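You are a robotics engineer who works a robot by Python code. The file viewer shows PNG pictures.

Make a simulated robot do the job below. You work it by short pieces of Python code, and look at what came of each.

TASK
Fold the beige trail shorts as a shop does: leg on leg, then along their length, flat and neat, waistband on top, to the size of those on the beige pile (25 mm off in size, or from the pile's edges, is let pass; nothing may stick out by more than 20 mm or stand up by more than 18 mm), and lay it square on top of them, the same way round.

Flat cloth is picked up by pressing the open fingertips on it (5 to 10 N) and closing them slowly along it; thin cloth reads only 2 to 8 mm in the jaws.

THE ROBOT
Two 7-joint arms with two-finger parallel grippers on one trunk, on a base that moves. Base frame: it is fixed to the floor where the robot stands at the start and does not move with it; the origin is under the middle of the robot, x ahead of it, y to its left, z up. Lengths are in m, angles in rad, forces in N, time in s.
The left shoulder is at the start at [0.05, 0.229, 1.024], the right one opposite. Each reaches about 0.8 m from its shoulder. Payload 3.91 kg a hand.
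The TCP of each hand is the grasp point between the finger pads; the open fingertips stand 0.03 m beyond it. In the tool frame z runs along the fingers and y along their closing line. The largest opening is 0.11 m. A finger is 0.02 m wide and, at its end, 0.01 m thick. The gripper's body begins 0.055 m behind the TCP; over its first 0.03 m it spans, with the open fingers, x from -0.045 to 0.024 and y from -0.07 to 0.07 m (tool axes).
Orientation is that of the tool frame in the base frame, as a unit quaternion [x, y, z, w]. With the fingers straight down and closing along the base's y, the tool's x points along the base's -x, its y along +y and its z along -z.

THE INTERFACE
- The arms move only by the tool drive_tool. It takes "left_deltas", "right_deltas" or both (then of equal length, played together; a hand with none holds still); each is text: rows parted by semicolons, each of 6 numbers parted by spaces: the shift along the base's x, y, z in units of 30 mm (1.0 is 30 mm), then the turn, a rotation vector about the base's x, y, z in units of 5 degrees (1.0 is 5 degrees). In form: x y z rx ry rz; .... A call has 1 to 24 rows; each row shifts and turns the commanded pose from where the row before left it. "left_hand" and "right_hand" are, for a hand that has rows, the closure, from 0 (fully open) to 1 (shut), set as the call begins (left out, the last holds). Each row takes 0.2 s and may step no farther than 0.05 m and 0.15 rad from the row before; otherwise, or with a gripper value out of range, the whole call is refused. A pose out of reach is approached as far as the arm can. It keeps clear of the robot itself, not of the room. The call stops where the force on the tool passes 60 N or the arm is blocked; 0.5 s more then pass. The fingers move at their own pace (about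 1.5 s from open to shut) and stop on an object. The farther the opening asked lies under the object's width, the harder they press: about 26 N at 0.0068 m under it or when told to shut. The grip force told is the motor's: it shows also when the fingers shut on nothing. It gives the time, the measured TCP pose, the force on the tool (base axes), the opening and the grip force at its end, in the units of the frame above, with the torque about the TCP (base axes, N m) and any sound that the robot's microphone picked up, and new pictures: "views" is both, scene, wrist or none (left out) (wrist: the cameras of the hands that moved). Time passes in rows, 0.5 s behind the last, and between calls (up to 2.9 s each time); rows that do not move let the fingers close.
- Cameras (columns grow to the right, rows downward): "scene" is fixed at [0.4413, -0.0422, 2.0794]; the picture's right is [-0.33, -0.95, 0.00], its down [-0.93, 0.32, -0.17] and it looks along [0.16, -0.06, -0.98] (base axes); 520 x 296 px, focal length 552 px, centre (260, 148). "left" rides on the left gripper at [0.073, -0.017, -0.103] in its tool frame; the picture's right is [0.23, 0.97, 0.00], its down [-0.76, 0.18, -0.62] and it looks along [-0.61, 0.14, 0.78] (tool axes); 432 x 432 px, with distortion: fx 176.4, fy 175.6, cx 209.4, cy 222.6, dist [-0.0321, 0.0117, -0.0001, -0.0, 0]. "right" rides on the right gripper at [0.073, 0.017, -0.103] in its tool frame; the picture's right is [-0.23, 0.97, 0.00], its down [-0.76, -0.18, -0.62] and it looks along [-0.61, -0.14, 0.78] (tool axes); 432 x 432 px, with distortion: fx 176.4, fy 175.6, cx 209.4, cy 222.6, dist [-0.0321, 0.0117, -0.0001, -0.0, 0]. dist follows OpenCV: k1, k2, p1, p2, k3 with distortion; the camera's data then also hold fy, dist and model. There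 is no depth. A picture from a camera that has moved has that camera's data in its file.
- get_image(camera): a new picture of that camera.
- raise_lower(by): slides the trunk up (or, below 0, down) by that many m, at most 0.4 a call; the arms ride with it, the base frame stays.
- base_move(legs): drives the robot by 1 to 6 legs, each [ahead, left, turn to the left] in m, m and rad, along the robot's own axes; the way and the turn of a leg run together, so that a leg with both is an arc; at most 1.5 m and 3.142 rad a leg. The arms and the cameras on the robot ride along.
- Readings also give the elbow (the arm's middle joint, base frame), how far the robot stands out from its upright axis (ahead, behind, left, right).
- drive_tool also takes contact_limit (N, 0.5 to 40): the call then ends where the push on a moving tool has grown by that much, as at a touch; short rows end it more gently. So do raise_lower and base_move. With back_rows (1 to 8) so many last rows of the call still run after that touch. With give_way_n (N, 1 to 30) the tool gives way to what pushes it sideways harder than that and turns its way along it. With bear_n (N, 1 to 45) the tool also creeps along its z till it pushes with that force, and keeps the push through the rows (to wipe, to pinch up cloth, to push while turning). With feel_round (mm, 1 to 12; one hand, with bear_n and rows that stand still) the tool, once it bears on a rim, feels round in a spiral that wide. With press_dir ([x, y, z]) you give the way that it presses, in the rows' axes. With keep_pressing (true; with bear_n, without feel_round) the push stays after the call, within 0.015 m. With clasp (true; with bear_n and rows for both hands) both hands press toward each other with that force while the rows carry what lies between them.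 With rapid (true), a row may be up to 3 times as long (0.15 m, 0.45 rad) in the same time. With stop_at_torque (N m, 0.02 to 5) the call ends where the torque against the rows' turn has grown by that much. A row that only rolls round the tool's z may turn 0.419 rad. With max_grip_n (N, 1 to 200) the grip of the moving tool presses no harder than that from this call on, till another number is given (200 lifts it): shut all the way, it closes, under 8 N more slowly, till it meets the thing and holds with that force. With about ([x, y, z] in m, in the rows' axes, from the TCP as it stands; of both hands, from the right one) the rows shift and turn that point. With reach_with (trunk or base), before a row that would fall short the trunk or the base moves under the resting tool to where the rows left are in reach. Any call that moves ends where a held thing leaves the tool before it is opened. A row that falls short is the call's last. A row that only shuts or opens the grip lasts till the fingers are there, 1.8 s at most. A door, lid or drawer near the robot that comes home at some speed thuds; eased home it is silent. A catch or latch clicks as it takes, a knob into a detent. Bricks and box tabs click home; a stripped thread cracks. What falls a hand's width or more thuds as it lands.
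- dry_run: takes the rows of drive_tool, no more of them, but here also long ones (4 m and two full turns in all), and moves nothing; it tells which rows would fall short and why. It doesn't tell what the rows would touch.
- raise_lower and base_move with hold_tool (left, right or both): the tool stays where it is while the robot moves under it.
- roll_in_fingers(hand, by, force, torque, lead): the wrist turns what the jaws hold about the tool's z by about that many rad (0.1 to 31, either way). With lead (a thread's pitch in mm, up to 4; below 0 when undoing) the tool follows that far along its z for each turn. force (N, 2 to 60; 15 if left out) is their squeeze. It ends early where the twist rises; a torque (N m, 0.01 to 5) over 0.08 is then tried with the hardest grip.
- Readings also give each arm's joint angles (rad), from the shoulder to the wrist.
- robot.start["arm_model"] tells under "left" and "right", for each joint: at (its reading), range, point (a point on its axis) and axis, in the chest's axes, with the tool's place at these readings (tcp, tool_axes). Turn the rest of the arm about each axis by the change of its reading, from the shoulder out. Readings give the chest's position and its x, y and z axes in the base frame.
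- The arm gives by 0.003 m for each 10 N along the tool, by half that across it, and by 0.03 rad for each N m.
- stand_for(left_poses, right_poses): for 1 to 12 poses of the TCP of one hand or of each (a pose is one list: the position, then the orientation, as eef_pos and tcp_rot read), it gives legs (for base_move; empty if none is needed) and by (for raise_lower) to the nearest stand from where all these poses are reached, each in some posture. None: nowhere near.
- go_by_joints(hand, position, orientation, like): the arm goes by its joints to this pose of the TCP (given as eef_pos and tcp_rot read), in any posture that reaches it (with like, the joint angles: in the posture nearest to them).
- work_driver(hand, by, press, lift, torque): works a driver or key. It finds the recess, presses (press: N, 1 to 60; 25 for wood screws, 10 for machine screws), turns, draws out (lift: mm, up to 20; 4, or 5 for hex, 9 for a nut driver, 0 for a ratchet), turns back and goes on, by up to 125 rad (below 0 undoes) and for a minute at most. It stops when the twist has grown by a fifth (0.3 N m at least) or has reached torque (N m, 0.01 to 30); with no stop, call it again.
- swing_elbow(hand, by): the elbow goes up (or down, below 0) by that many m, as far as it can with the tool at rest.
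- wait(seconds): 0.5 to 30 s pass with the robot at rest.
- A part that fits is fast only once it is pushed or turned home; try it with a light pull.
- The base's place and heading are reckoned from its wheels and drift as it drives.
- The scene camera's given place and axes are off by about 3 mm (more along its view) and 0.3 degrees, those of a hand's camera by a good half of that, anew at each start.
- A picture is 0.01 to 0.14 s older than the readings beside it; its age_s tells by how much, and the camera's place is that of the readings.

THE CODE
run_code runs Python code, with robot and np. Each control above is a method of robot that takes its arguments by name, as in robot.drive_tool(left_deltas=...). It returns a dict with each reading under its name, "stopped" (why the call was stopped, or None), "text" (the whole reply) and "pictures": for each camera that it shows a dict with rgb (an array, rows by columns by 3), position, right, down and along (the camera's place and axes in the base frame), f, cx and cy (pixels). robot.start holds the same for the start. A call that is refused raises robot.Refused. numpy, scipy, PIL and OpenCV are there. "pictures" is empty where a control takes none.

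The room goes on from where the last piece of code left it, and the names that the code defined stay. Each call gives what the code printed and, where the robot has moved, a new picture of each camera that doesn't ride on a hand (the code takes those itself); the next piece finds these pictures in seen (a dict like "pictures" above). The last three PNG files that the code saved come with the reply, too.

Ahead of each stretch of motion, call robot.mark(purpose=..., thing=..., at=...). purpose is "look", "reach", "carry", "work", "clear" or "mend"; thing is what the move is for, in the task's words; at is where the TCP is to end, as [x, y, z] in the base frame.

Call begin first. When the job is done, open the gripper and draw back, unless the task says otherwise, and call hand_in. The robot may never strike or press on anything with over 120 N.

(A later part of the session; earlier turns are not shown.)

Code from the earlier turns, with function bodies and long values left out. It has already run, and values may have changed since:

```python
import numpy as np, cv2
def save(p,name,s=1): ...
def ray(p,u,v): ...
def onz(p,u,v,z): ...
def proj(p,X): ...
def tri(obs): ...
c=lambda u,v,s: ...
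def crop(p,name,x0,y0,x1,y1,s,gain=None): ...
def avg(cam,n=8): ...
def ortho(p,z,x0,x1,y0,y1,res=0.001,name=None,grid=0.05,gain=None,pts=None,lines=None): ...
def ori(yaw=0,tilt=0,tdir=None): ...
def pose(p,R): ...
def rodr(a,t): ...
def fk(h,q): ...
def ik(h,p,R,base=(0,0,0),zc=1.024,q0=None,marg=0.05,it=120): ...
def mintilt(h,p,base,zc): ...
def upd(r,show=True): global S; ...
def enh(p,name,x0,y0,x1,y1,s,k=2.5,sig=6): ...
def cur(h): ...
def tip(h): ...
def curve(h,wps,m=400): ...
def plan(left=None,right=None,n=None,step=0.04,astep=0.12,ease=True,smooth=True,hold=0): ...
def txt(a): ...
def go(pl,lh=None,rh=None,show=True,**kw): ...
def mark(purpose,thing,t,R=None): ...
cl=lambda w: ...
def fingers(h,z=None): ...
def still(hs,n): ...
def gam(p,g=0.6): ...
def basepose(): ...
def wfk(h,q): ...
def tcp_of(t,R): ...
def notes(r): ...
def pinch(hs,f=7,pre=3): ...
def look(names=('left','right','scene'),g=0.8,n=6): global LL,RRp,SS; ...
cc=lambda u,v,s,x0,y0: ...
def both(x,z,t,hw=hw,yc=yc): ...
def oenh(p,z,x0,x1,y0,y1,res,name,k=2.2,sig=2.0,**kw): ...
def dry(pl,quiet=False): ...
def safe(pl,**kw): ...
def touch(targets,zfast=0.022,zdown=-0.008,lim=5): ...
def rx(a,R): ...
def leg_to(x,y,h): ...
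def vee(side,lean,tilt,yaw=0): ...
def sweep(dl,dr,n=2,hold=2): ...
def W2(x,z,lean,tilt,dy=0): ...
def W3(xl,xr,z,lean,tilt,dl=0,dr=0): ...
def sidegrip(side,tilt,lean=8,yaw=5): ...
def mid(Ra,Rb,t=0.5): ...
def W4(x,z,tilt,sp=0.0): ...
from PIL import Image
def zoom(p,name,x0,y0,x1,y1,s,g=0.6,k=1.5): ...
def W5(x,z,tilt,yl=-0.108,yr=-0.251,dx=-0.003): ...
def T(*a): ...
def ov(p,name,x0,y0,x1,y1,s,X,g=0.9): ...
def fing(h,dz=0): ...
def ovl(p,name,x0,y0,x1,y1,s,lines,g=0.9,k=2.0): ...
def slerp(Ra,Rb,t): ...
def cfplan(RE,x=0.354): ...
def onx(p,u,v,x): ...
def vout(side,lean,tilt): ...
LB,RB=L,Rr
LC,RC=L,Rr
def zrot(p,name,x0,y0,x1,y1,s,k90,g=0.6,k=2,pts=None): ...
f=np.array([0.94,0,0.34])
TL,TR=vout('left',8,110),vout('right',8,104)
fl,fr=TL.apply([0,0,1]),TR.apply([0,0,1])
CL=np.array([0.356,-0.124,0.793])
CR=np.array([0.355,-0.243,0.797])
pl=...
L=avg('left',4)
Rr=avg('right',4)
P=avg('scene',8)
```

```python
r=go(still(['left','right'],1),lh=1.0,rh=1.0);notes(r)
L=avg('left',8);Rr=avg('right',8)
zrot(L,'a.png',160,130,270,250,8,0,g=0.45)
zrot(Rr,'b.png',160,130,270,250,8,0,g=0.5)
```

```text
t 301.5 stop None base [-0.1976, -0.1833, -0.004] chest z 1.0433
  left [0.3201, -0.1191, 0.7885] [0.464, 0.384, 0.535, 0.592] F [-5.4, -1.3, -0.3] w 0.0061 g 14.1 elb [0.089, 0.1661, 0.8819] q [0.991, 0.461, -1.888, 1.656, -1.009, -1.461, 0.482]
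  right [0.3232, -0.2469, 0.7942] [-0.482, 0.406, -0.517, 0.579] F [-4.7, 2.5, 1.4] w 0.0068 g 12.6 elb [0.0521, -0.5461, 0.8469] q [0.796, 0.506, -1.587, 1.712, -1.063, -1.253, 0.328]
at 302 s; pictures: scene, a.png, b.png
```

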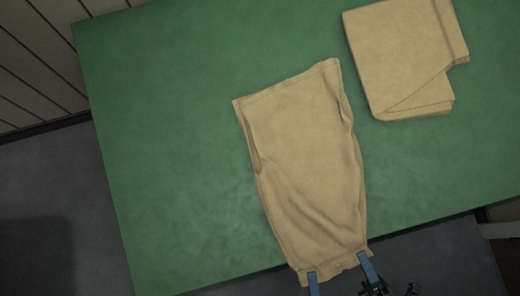

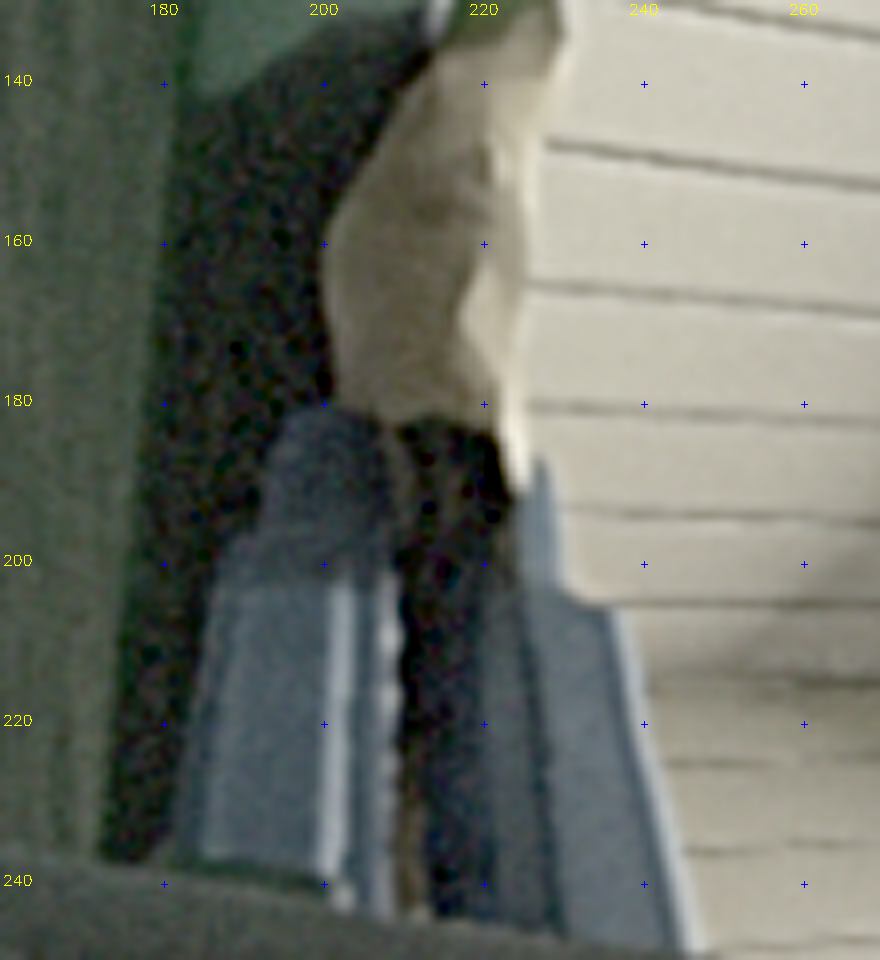

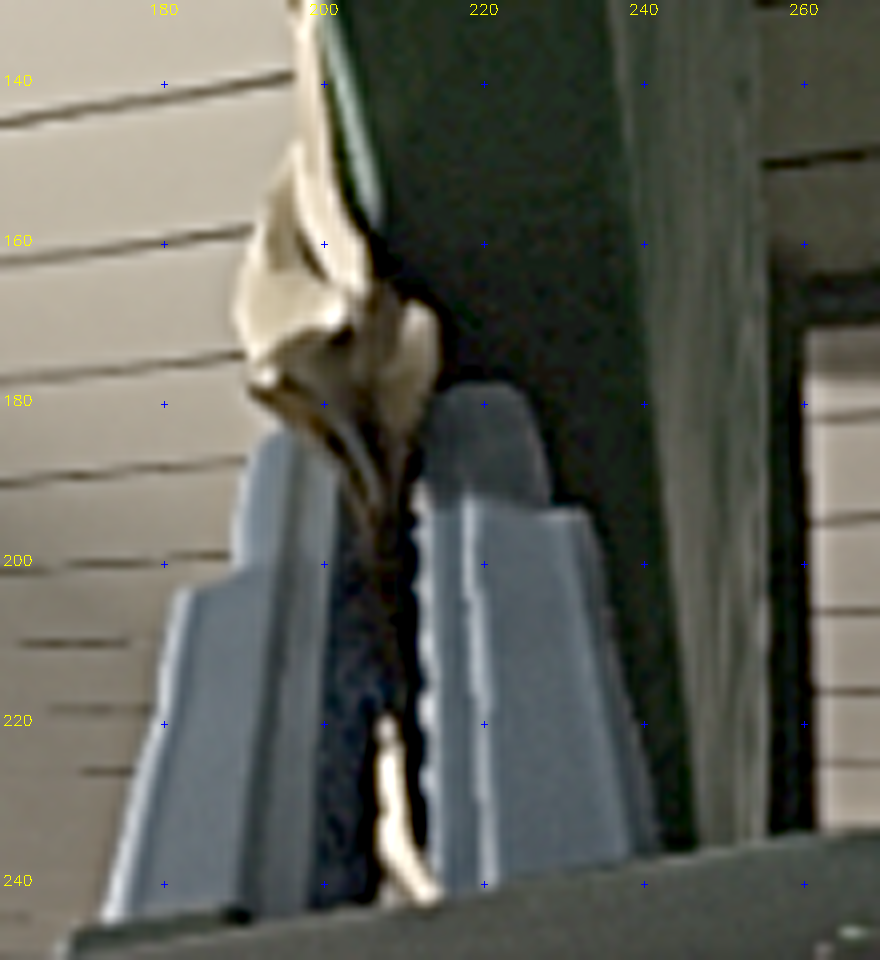

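```python
def W6(l,r,t,lean=8): return (l,vout('left',lean,t)),(r,vout('right',lean,t))
wps=[W6([0.325,-0.118,0.825],[0.319,-0.240,0.829],88),W6([0.277,-0.110,0.90],[0.268,-0.233,0.908],62),W6([0.228,-0.104,0.988],[0.222,-0.227,1.001],38)]
pl=plan(left=[w[0] for w in wps],right=[w[1] for w in wps],step=0.018,astep=0.08)
print(len(pl['left']))
mark('work','beige trail shorts',*wps[-1][0])
r=safe(pl)
P=avg('scene',10)
oenh(P,0.808,0.25,0.75,-0.45,0.05,0.0006,'a.png')
L=avg('left',4);Rr=avg('right',4)
Image.fromarray(np.hstack([gam(L,0.7)['rgb'] if isinstance(gam(L,0.7),dict) else gam(L,0.7),Rr['rgb']]).astype(np.uint8)).resize((1728,864)).save('b.png')
```

```text
17
t 306.0 stop None base [-0.1976, -0.1833, -0.004] chest z 1.0454
  left [0.2107, -0.1009, 1.0118] [0.683, 0.65, 0.185, 0.277] F [-1.2, -1.4, -1.1] w 0.0061 g 14.2 elb [0.116, 0.2089, 1.0619] q [1.602, 0.618, -1.152, 2.274, 1.194, -1.765, -0.086]
  right [0.2042, -0.2313, 1.024] [0.683, -0.651, 0.183, -0.277] F [-2.2, 0.1, -1.5] w 0.0065 g 12.6 elb [0.146, -0.51, 1.02] q [1.447, 0.37, -0.965, 2.21, 1.068, -2.011, -0.112]
at 306 s; pictures: scene, a.png, b.png
```

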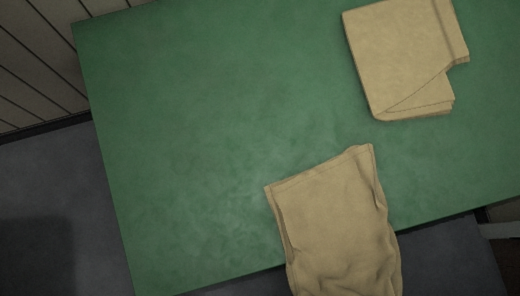

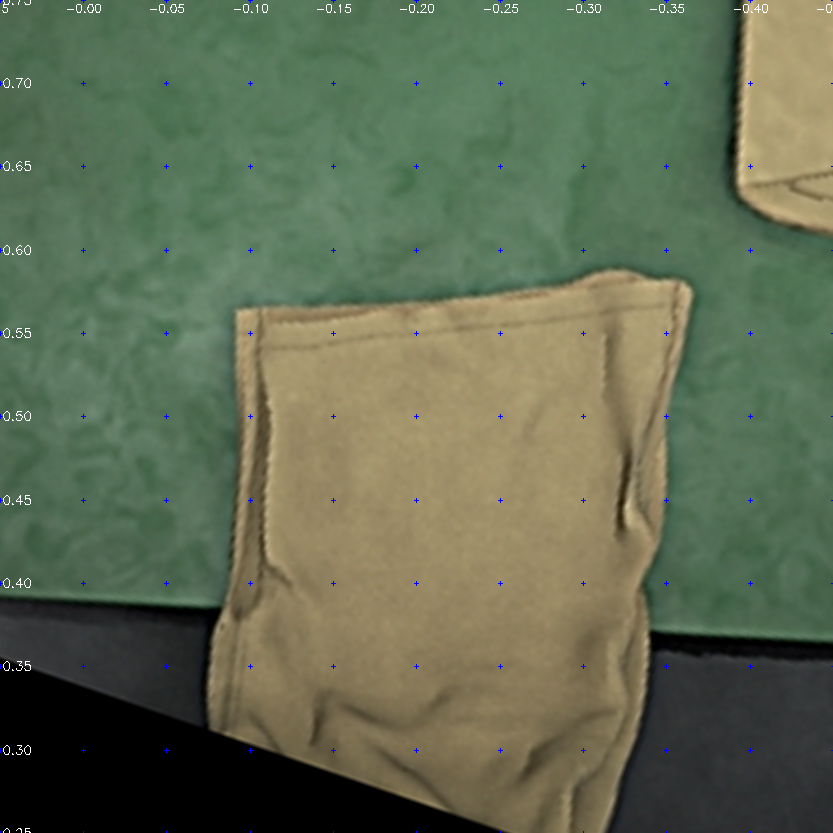

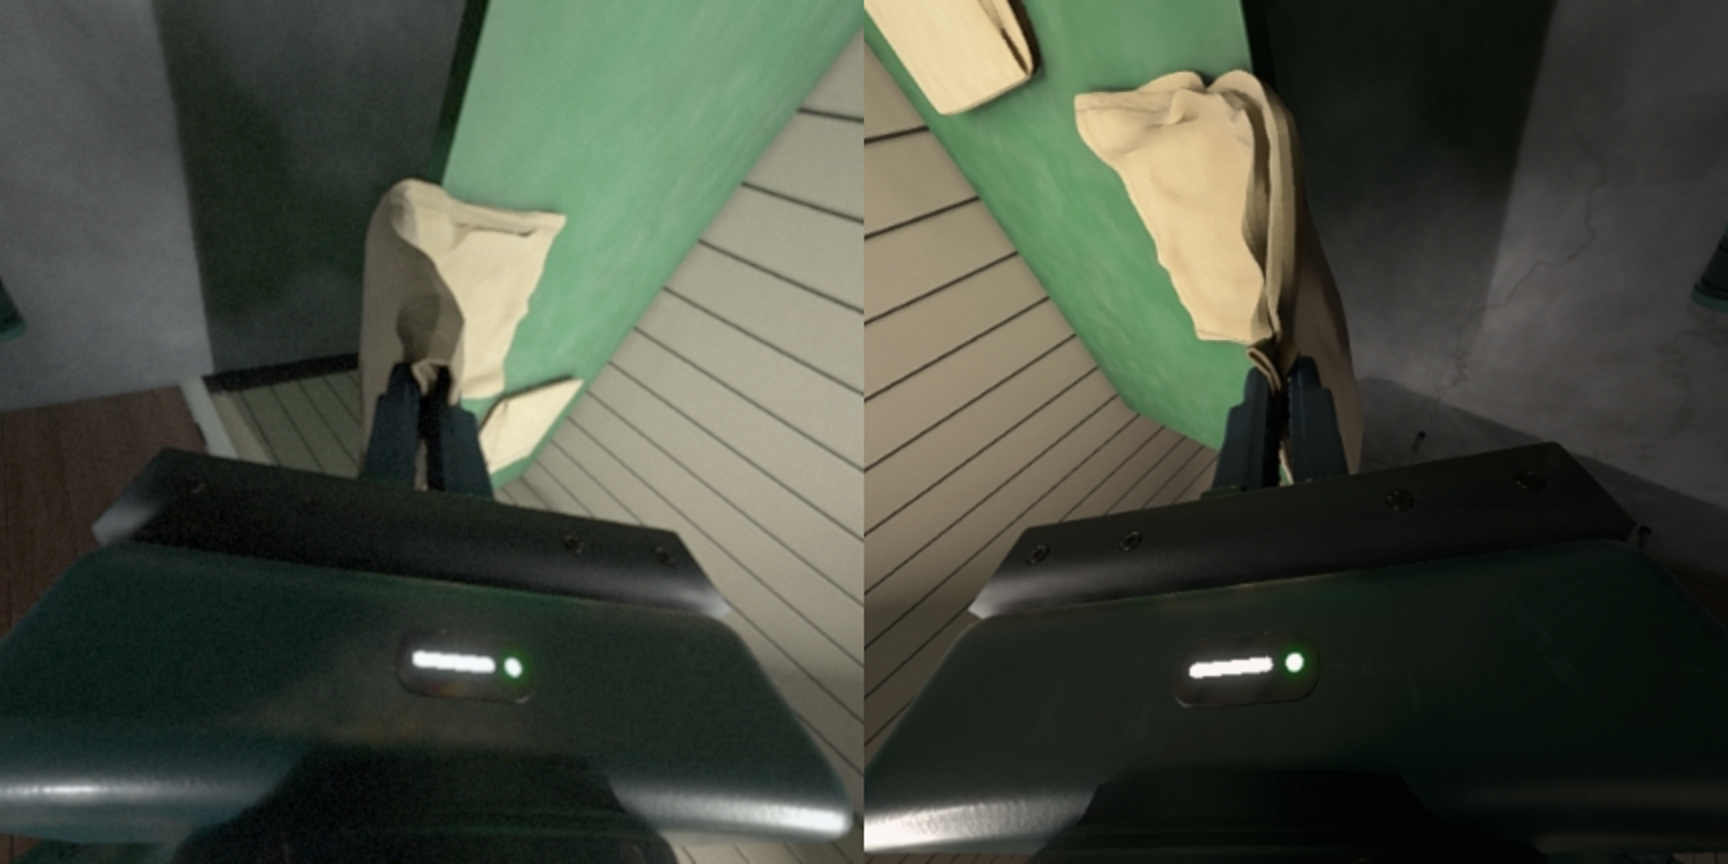

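```python
wps=[W6([0.208,-0.068,1.027],[0.202,-0.191,1.045],47)]
pl=plan(left=[w[0] for w in wps],right=[w[1] for w in wps],step=0.012,astep=0.05)
mark('work','beige trail shorts',*wps[-1][0])
r=safe(pl)
P=avg('scene',10)
oenh(P,0.808,0.25,0.75,-0.45,0.05,0.0006,'a.png')
L=avg('left',4);Rr=avg('right',4)
zoom(L,'b.png',130,40,330,240,5,g=0.7);zoom(Rr,'c.png',80,10,300,240,5,g=0.9)
```

```text
t 307.7 stop None base [-0.1976, -0.1833, -0.004] chest z 1.0422
  left [0.1859, -0.063, 1.0471] [0.667, 0.629, 0.231, 0.326] F [-1.8, -3.1, -0.7] w 0.0061 g 13.9 elb [0.0829, 0.2491, 1.0862] q [1.719, 0.775, -1.11, 2.426, 1.244, -1.742, -0.075]
  right [0.1799, -0.1949, 1.065] [0.666, -0.628, 0.236, -0.324] F [-2.6, 1.9, -1.9] w 0.0068 g 12.5 elb [0.146, -0.4899, 1.1081] q [1.763, 0.307, -1.147, 2.21, 1.154, -1.923, 0.093]
at 308 s; pictures: scene, a.png, b.png, c.png
```

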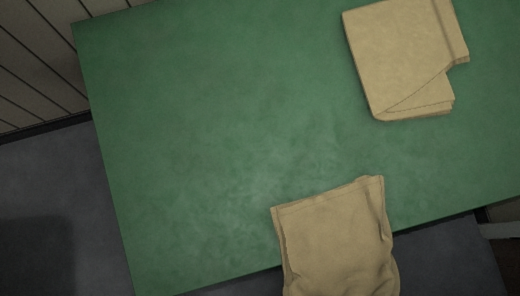

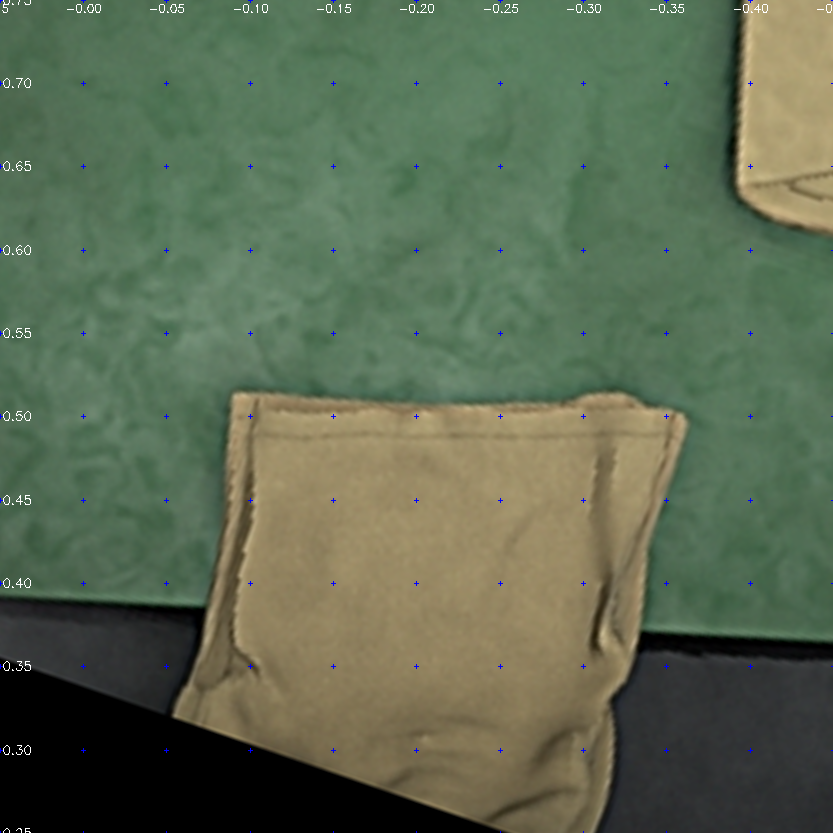

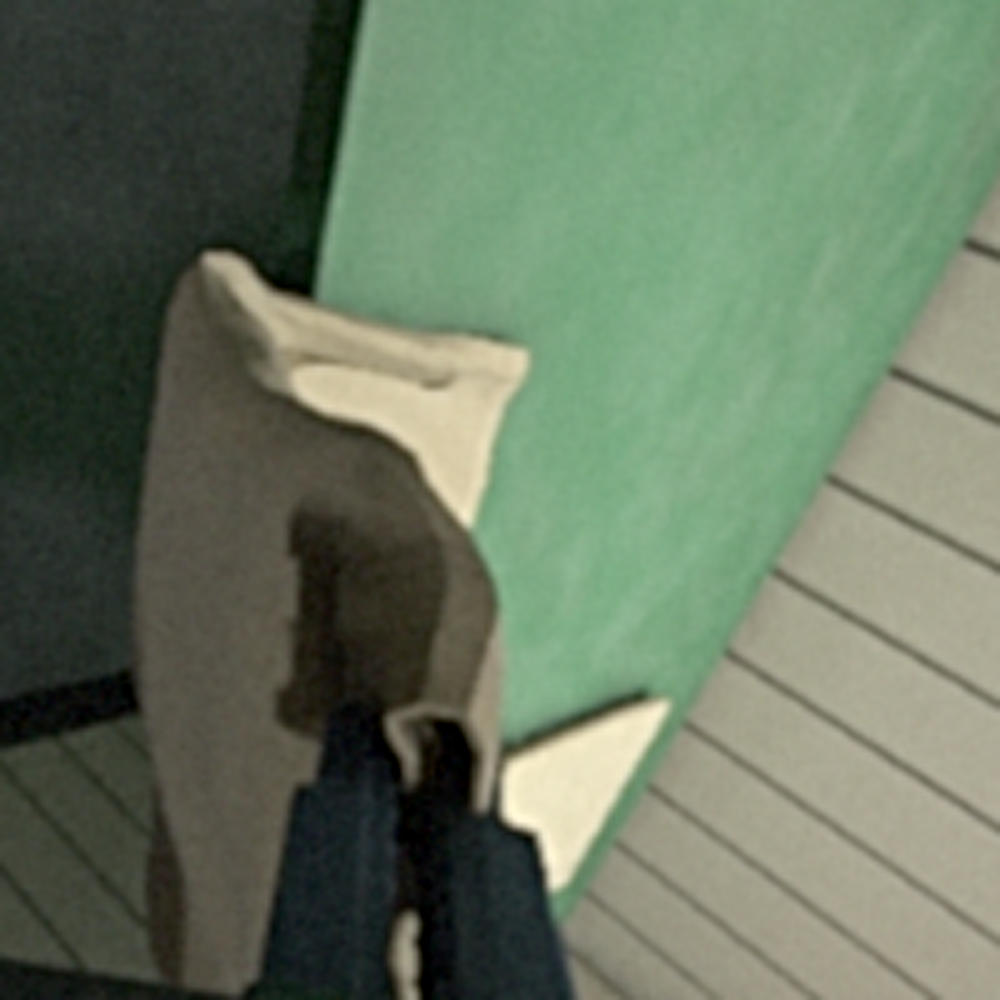

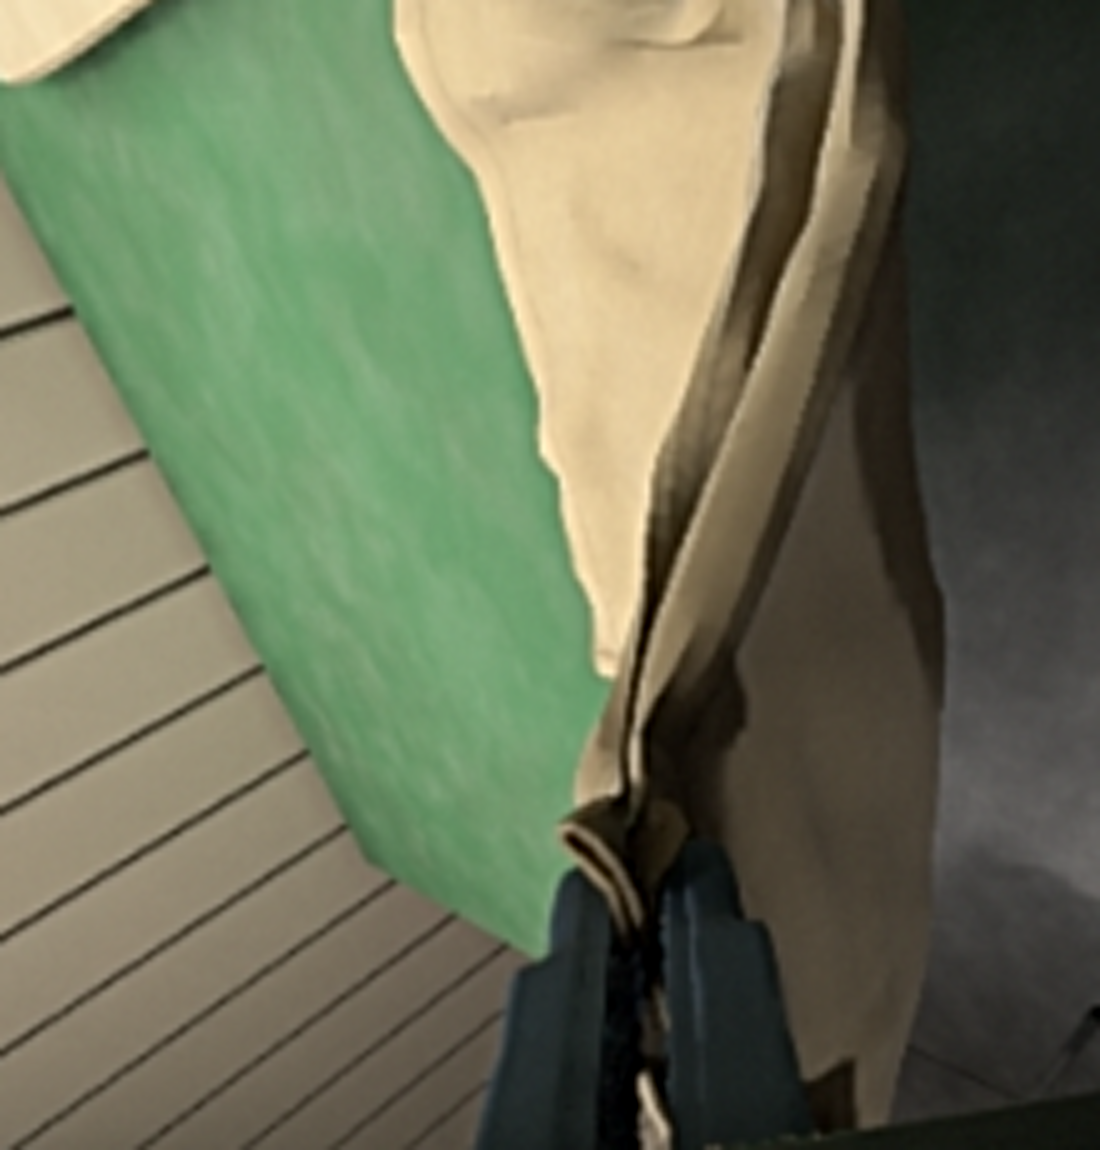

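```python
mark('work','beige trail shorts',tip('left')+[0.24,-0.017,0],cur('left')[1])
r=upd(robot.base_move(legs=[leg_to(0.04,-0.2,-0.004)]));notes(r)
print(tip('left'),tip('right'))
P=avg('scene',6)
oenh(P,0.808,0.25,0.75,-0.45,0.05,0.0006,'a.png')
L=avg('left',4);Rr=avg('right',4)
zoom(L,'b.png',60,20,330,240,4,g=0.7);zoom(Rr,'c.png',120,0,390,240,4,g=0.8)
for te in (-15,-25):
    wps=[W6([0.485,-0.088,0.985],[0.489,-0.211,1.0],28),W6([0.535,-0.094,0.91],[0.543,-0.217,0.92],4),W6([0.562,-0.098,0.85],[0.573,-0.221,0.853],te+6),W6([0.568,-0.098,0.822],[0.579,-0.221,0.822],te)]
    dry(plan(left=[w[0] for w in wps],right=[w[1] for w in wps],step=0.018,astep=0.08))
```

```text
t 310.2 stop None base [0.0364, -0.2013, 0.005] chest z 1.0426
  left [0.4204, -0.0776, 1.0466] [0.667, 0.629, 0.235, 0.324] F [-1.9, -3.0, -0.7] w 0.0061 g 14.1 elb [0.3173, 0.2339, 1.0859] q [1.721, 0.773, -1.114, 2.428, 1.239, -1.747, -0.077]
  right [0.4147, -0.209, 1.0653] [0.668, -0.627, 0.235, -0.325] F [-3.2, 1.7, -1.7] w 0.0068 g 12.3 elb [0.381, -0.504, 1.1081] q [1.763, 0.307, -1.145, 2.206, 1.155, -1.923, 0.091]
[ 0.442 -0.082  1.026] [ 0.436 -0.205  1.045]
rows 17 every row is in reach
rows 18 every row is in reach
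at 311 s; pictures: scene, a.png, b.png, c.png
```

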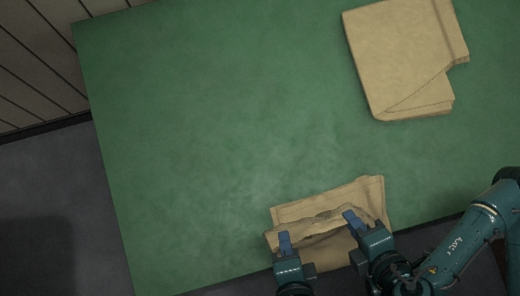

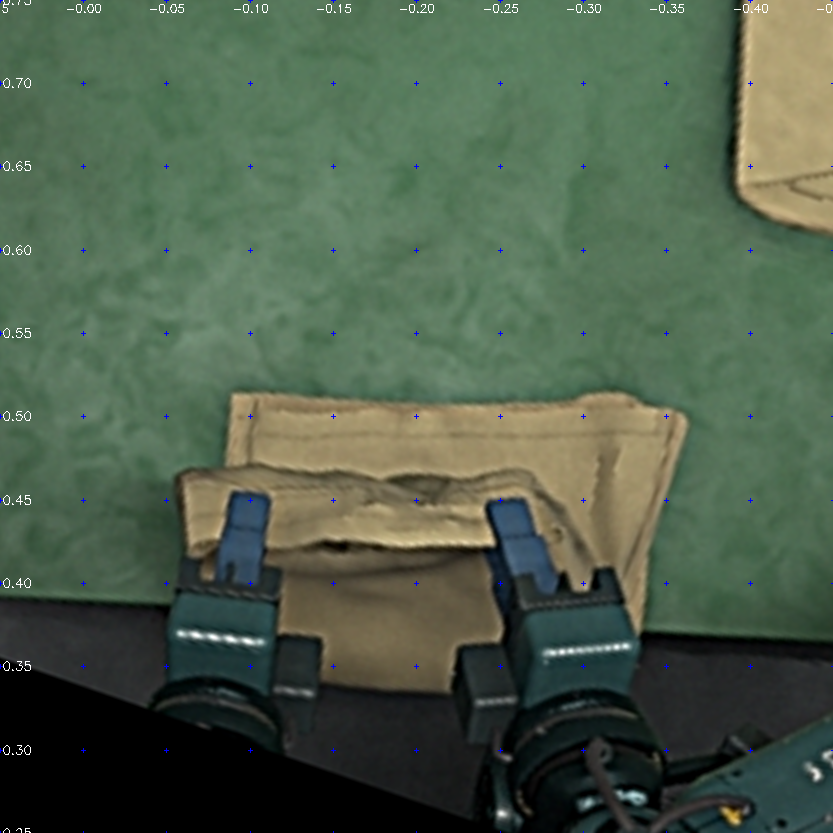

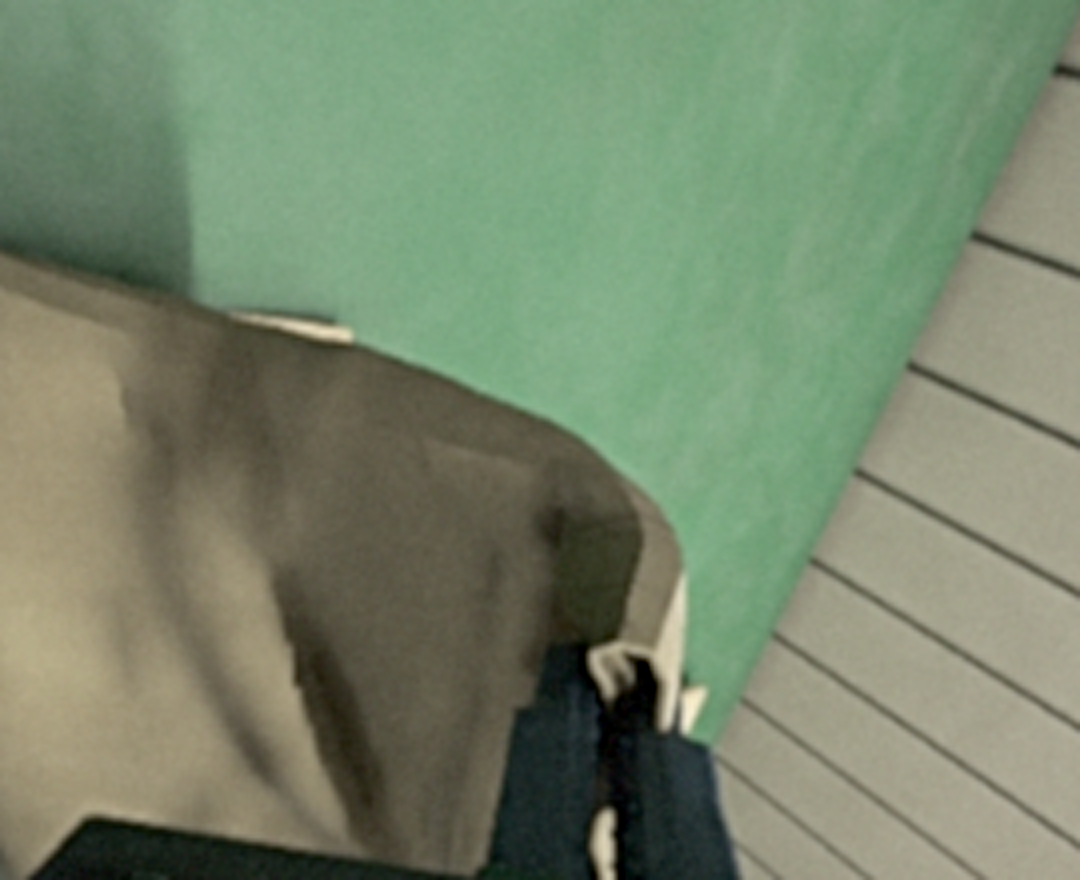

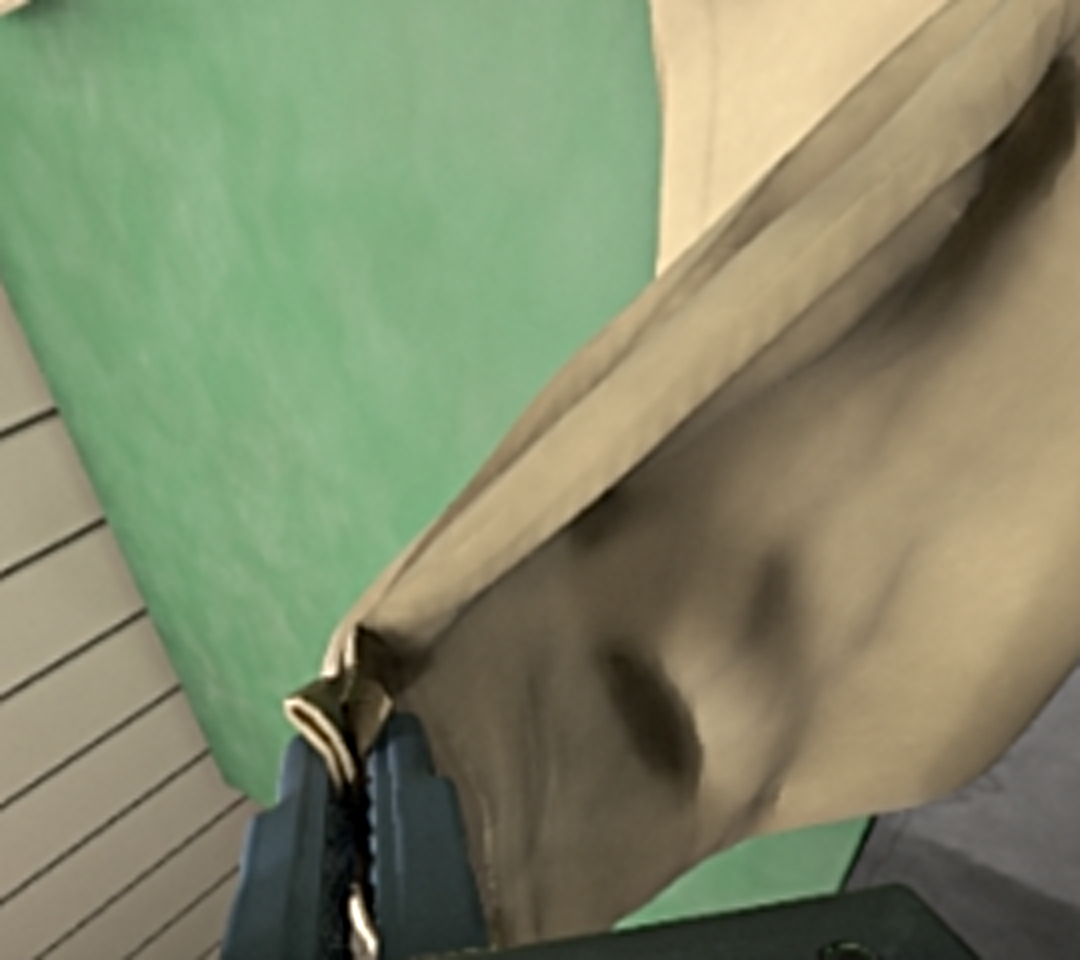

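```python
te=-27
wps=[W6([0.485,-0.088,0.985],[0.489,-0.211,1.0],26),W6([0.533,-0.094,0.91],[0.541,-0.217,0.92],2),W6([0.556,-0.098,0.85],[0.566,-0.221,0.853],te+6),W6([0.562,-0.098,0.82],[0.572,-0.221,0.82],te)]
pl=plan(left=[w[0] for w in wps],right=[w[1] for w in wps],step=0.018,astep=0.08)
mark('work','beige trail shorts',*wps[-1][0])
r=safe(pl)
P=avg('scene',10)
oenh(P,0.812,0.25,0.75,-0.45,0.05,0.0006,'a.png',lines=fingers('left')+fingers('right'))
L=avg('left',4);Rr=avg('right',4)
zoom(L,'b.png',20,60,330,260,4,g=0.8);zoom(Rr,'c.png',120,0,430,260,4,g=0.9)
```

```text
t 315.1 stop None base [0.0375, -0.2035, 0.002] chest z 1.0422
  left [0.5755, -0.0949, 0.8484] [0.676, 0.695, -0.214, -0.115] F [1.2, -2.8, 4.8] w 0.0061 g 14.6 elb [0.393, 0.068, 1.0027] q [1.428, 0.185, -1.3, 0.747, 1.682, -1.946, -0.923]
  right [0.5856, -0.2255, 0.8472] [-0.673, 0.698, 0.216, -0.117] F [0.8, 2.6, 2.8] w 0.0065 g 12.3 elb [0.3881, -0.349, 1.0249] q [1.497, -0.194, -1.325, 0.202, 1.634, -1.927, -1.086]
at 315 s; pictures: scene, a.png, b.png, c.png
```

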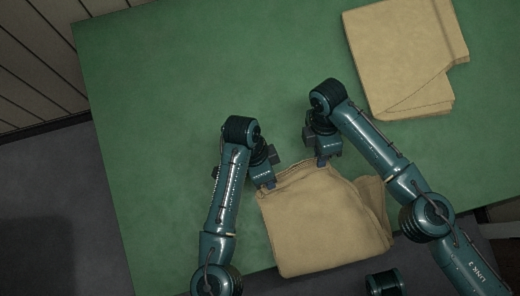

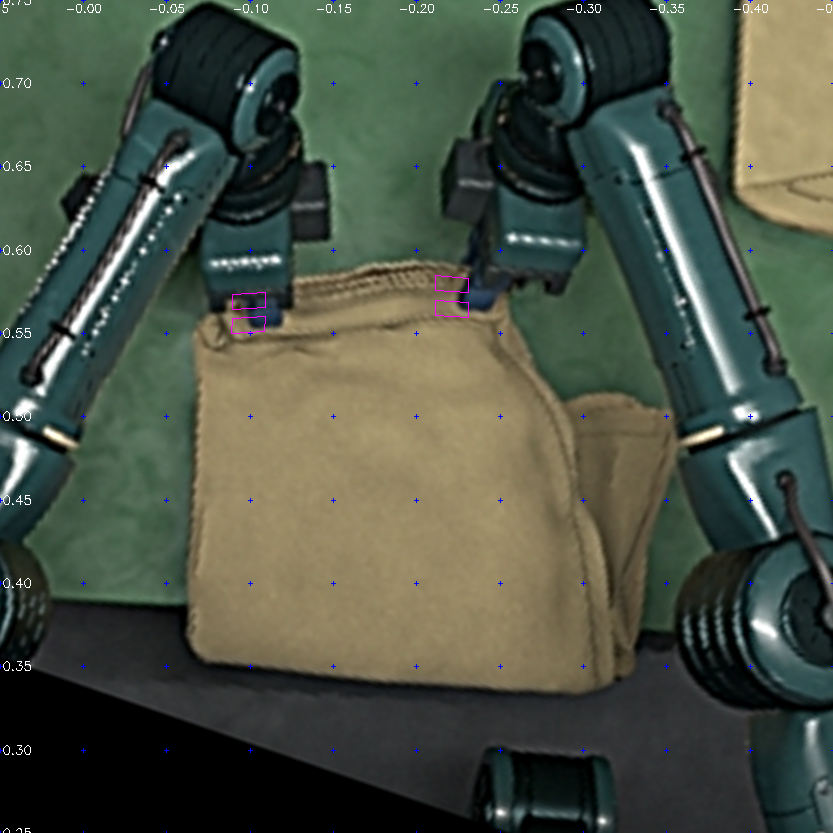

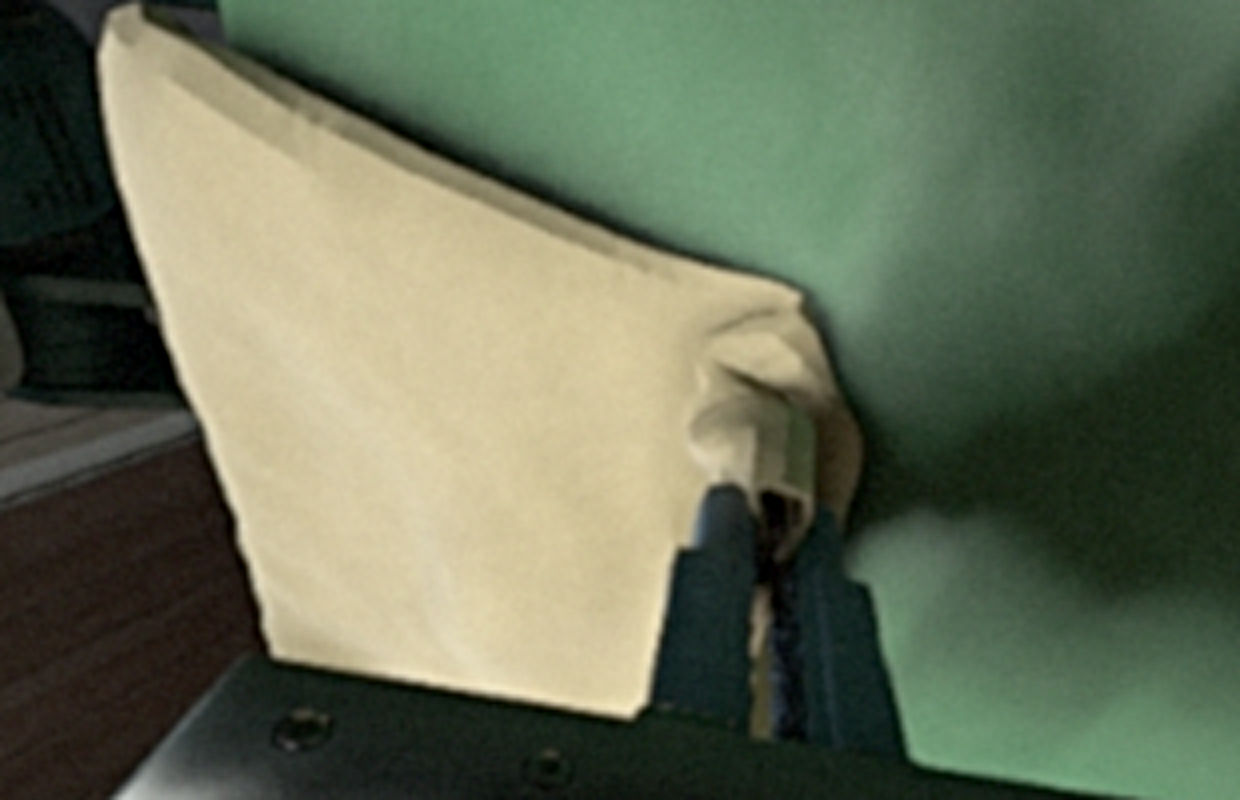

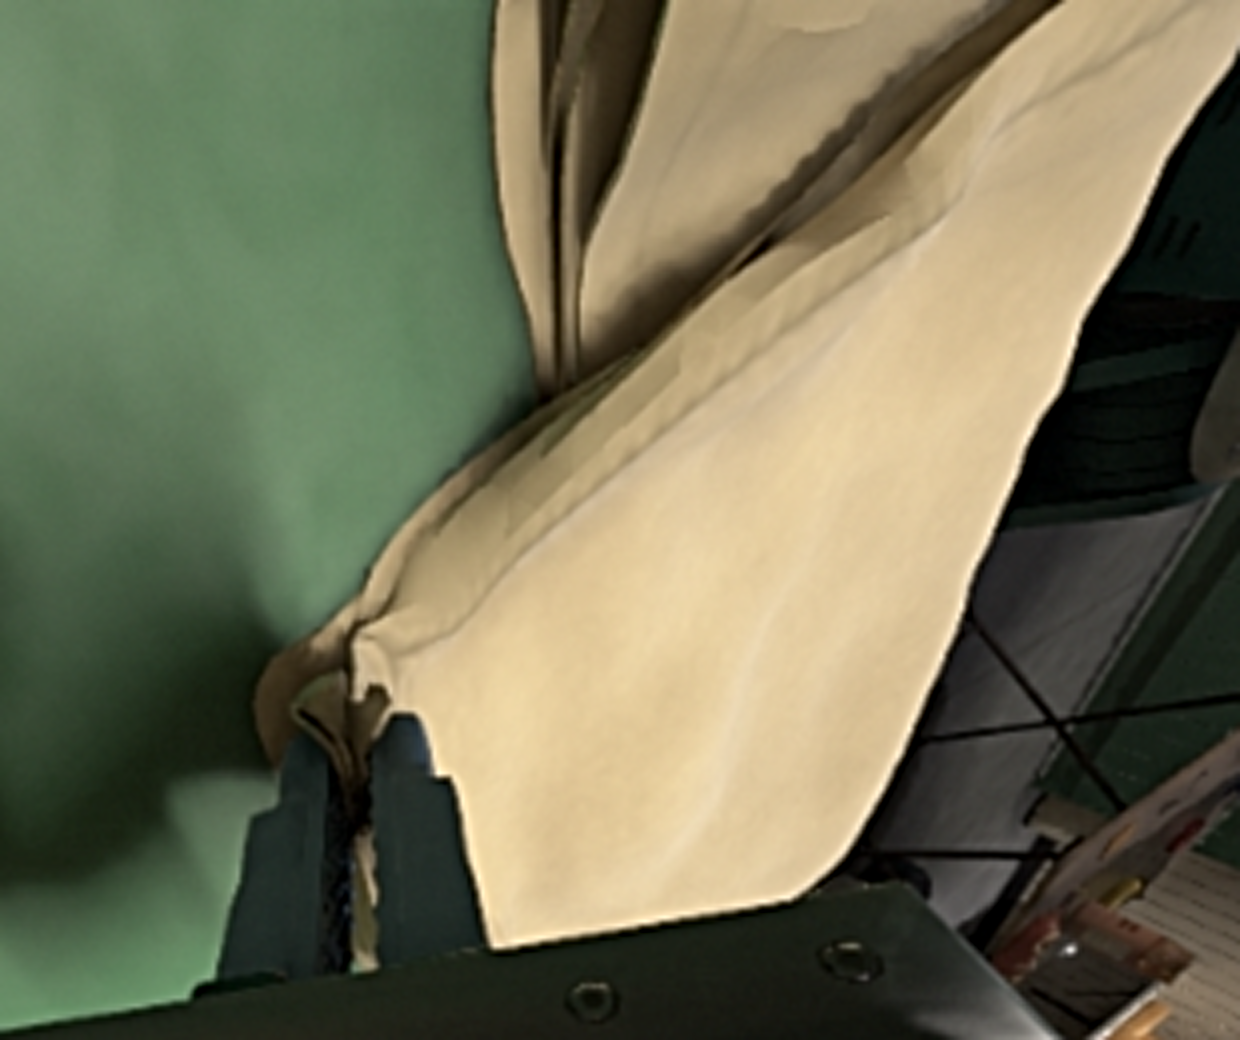

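```python
L=avg('left',8);Rr=avg('right',8)
print(tip('left'),tip('right'))
for nm,uv in (('corner',(220,134)),('bulge',(235,172)),('band base',(195,152)),('band base2',(197,145)),('nose L',(46,66)),('nose L low',(55,62))):
    print(nm,[onz(L,*uv,z) for z in (0.805,0.815,0.825)])
for nm,uv in (('bulge',(184,175)),('side',(210,157))):
    print(nm,[onz(Rr,*uv,z) for z in (0.805,0.815,0.825)])
zrot(L,'a.png',170,110,260,220,9,0,g=0.9,k=2.5)
zrot(L,'b.png',20,30,140,130,9,0,g=0.8,k=2.5)
Image.fromarray(Rr['rgb']).resize((1080,1080),Image.BICUBIC).save('c.png')
```

```text
[ 0.562 -0.099  0.822] [ 0.572 -0.221  0.821]
corner [array([ 0.552, -0.057,  0.805]), array([ 0.556, -0.054,  0.815]), array([ 0.56 , -0.05 ,  0.825])]
bulge [array([ 0.574, -0.08 ,  0.805]), array([ 0.576, -0.075,  0.815]), array([ 0.578, -0.07 ,  0.825])]
band base [array([ 0.534, -0.08 ,  0.805]), array([ 0.539, -0.074,  0.815]), array([ 0.544, -0.069,  0.825])]
band base2 [array([ 0.535, -0.073,  0.805]), array([ 0.54 , -0.068,  0.815]), array([ 0.545, -0.063,  0.825])]
nose L [array([ 0.35 , -0.064,  0.805]), array([ 0.369, -0.06 ,  0.815]), array([ 0.388, -0.056,  0.825])]
nose L low [array([ 0.367, -0.057,  0.805]), array([ 0.385, -0.054,  0.815]), array([ 0.403, -0.05 ,  0.825])]
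bulge [array([ 0.583, -0.239,  0.805]), array([ 0.585, -0.244,  0.815]), array([ 0.588, -0.25 ,  0.825])]
side [array([ 0.557, -0.243,  0.805]), array([ 0.561, -0.248,  0.815]), array([ 0.565, -0.253,  0.825])]
at 315 s; pictures: a.png, b.png, c.png
```

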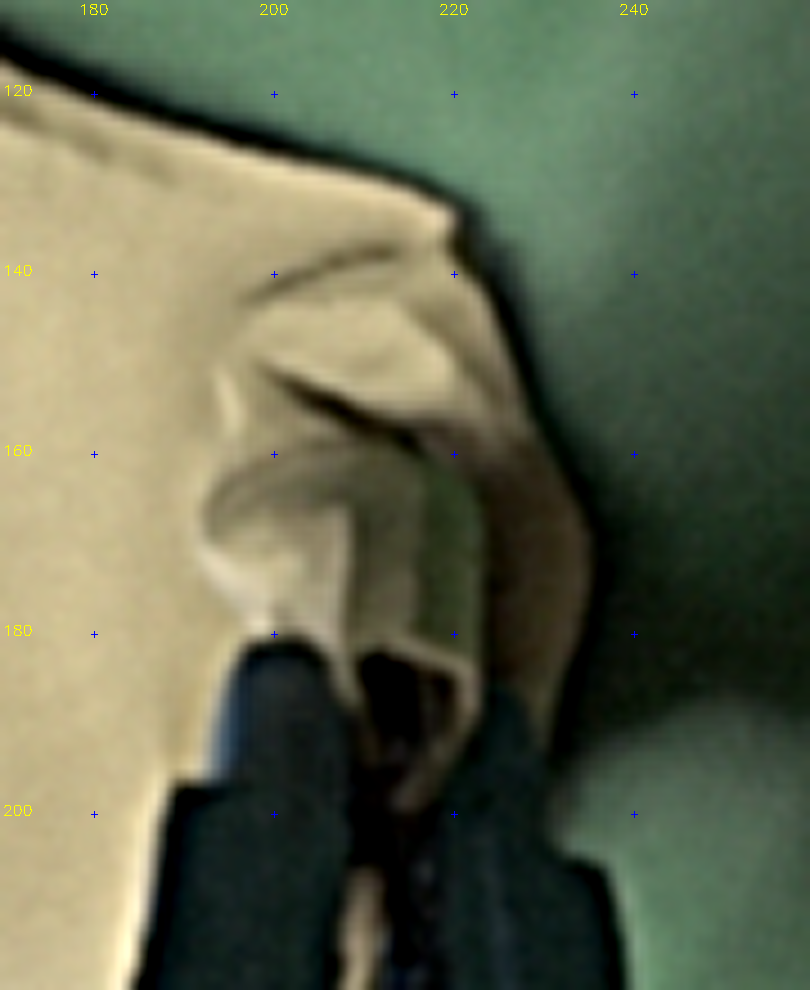

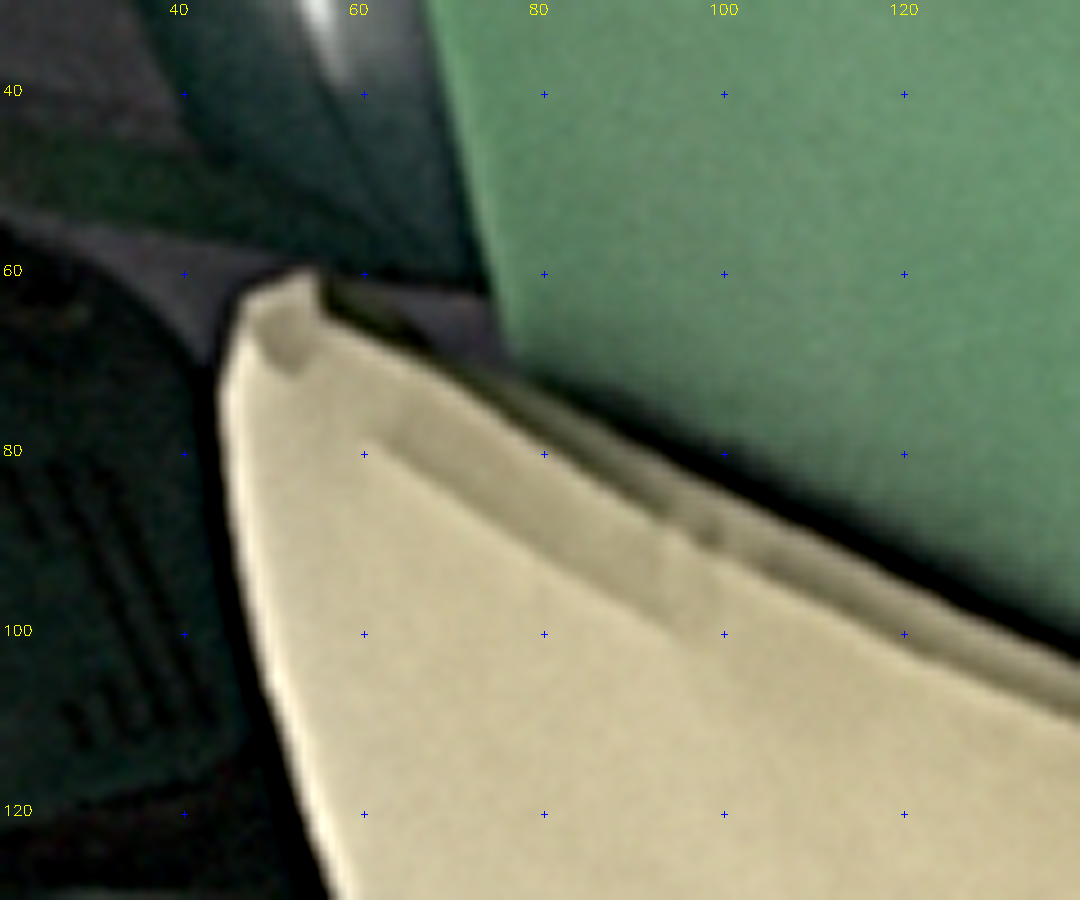

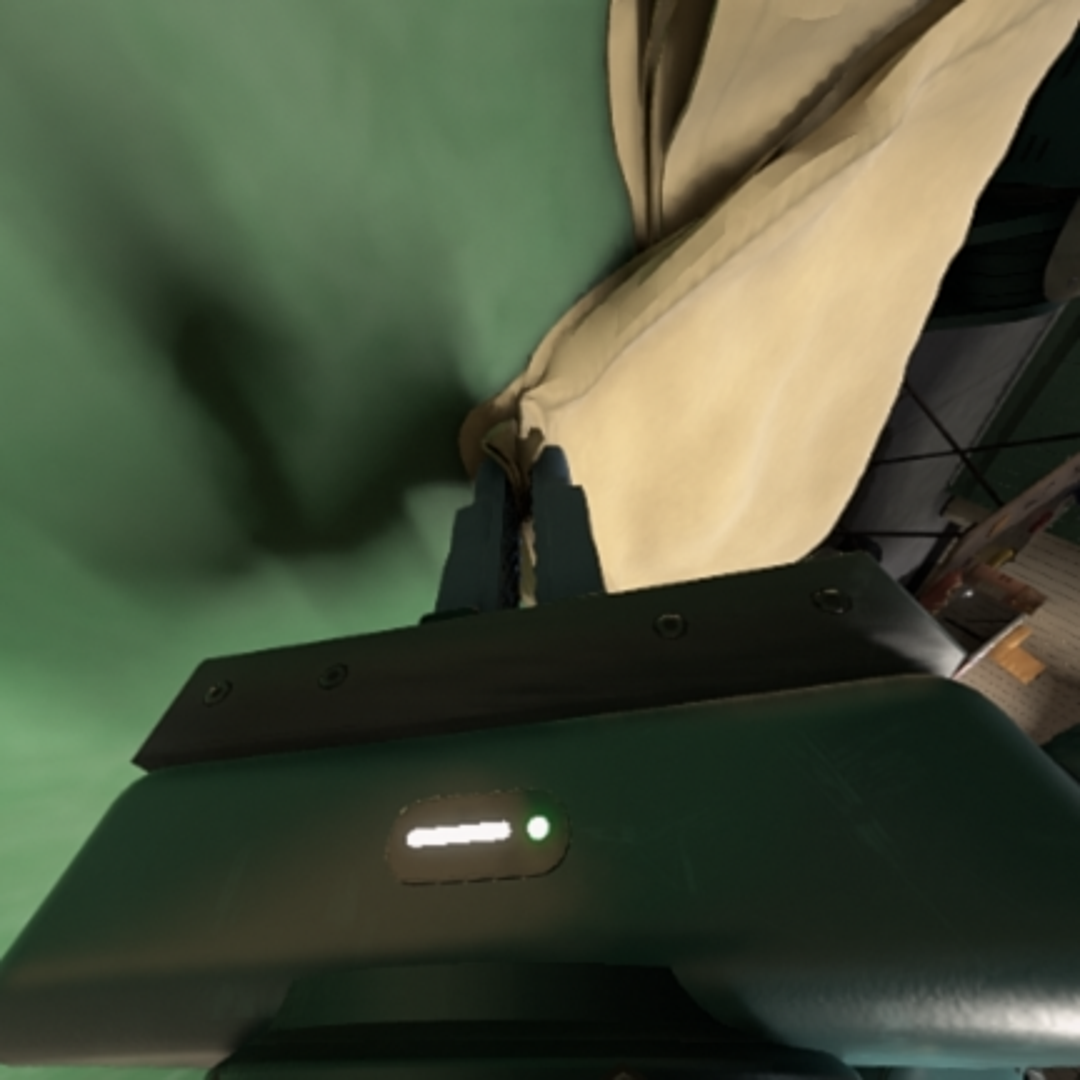

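```python
def line45(x,t,xl=0.571):
    h=xl-x
    k=min(1,h/0.07)
    return W6([x,-0.097+0.03*(0.56-x)*0.5,0.813+h],[x+0.010*(1-k),-0.2195+0.03*(0.56-x)*0.5,0.813+h+0.011*k],t)
best=None
for tt in (25,32,40,48):
    wps=[line45(0.535,-17),line45(0.48,0+(tt-25)*0.3),line45(0.435,14+(tt-25)*0.7),line45(0.395,tt)]
    pl=plan(left=[w[0] for w in wps],right=[w[1] for w in wps],step=0.018,astep=0.09)
    if dry(pl,True): best=(pl,wps,tt);break
pl,wps,tt=best;print(tt,len(pl['left']))
mark('work','beige trail shorts',*wps[-1][0])
r=safe(pl)
P=avg('scene',10)
oenh(P,0.808,0.25,0.75,-0.45,0.05,0.0006,'a.png')
L=avg('left',4);Rr=avg('right',4)
zoom(L,'b.png',20,0,330,240,4,g=0.7);zoom(Rr,'c.png',100,0,410,240,4,g=0.8)
```

```text
25 15
t 319.1 stop None base [0.0375, -0.2035, 0.002] chest z 1.0425
  left [0.3818, -0.0893, 1.0147] [0.697, 0.681, 0.103, 0.202] F [-0.6, -1.0, -1.0] w 0.0061 g 14.2 elb [0.3249, 0.2229, 1.094] q [1.751, 0.73, -1.147, 2.344, 1.604, -1.742, 0.016]
  right [0.3815, -0.2206, 1.026] [0.699, -0.679, 0.106, -0.199] F [-2.1, -0.3, -1.4] w 0.0065 g 11.9 elb [0.367, -0.532, 1.13] q [1.854, 0.403, -1.25, 2.168, 1.576, -1.733, 0.173]
at 320 s; pictures: scene, a.png, b.png, c.png
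```

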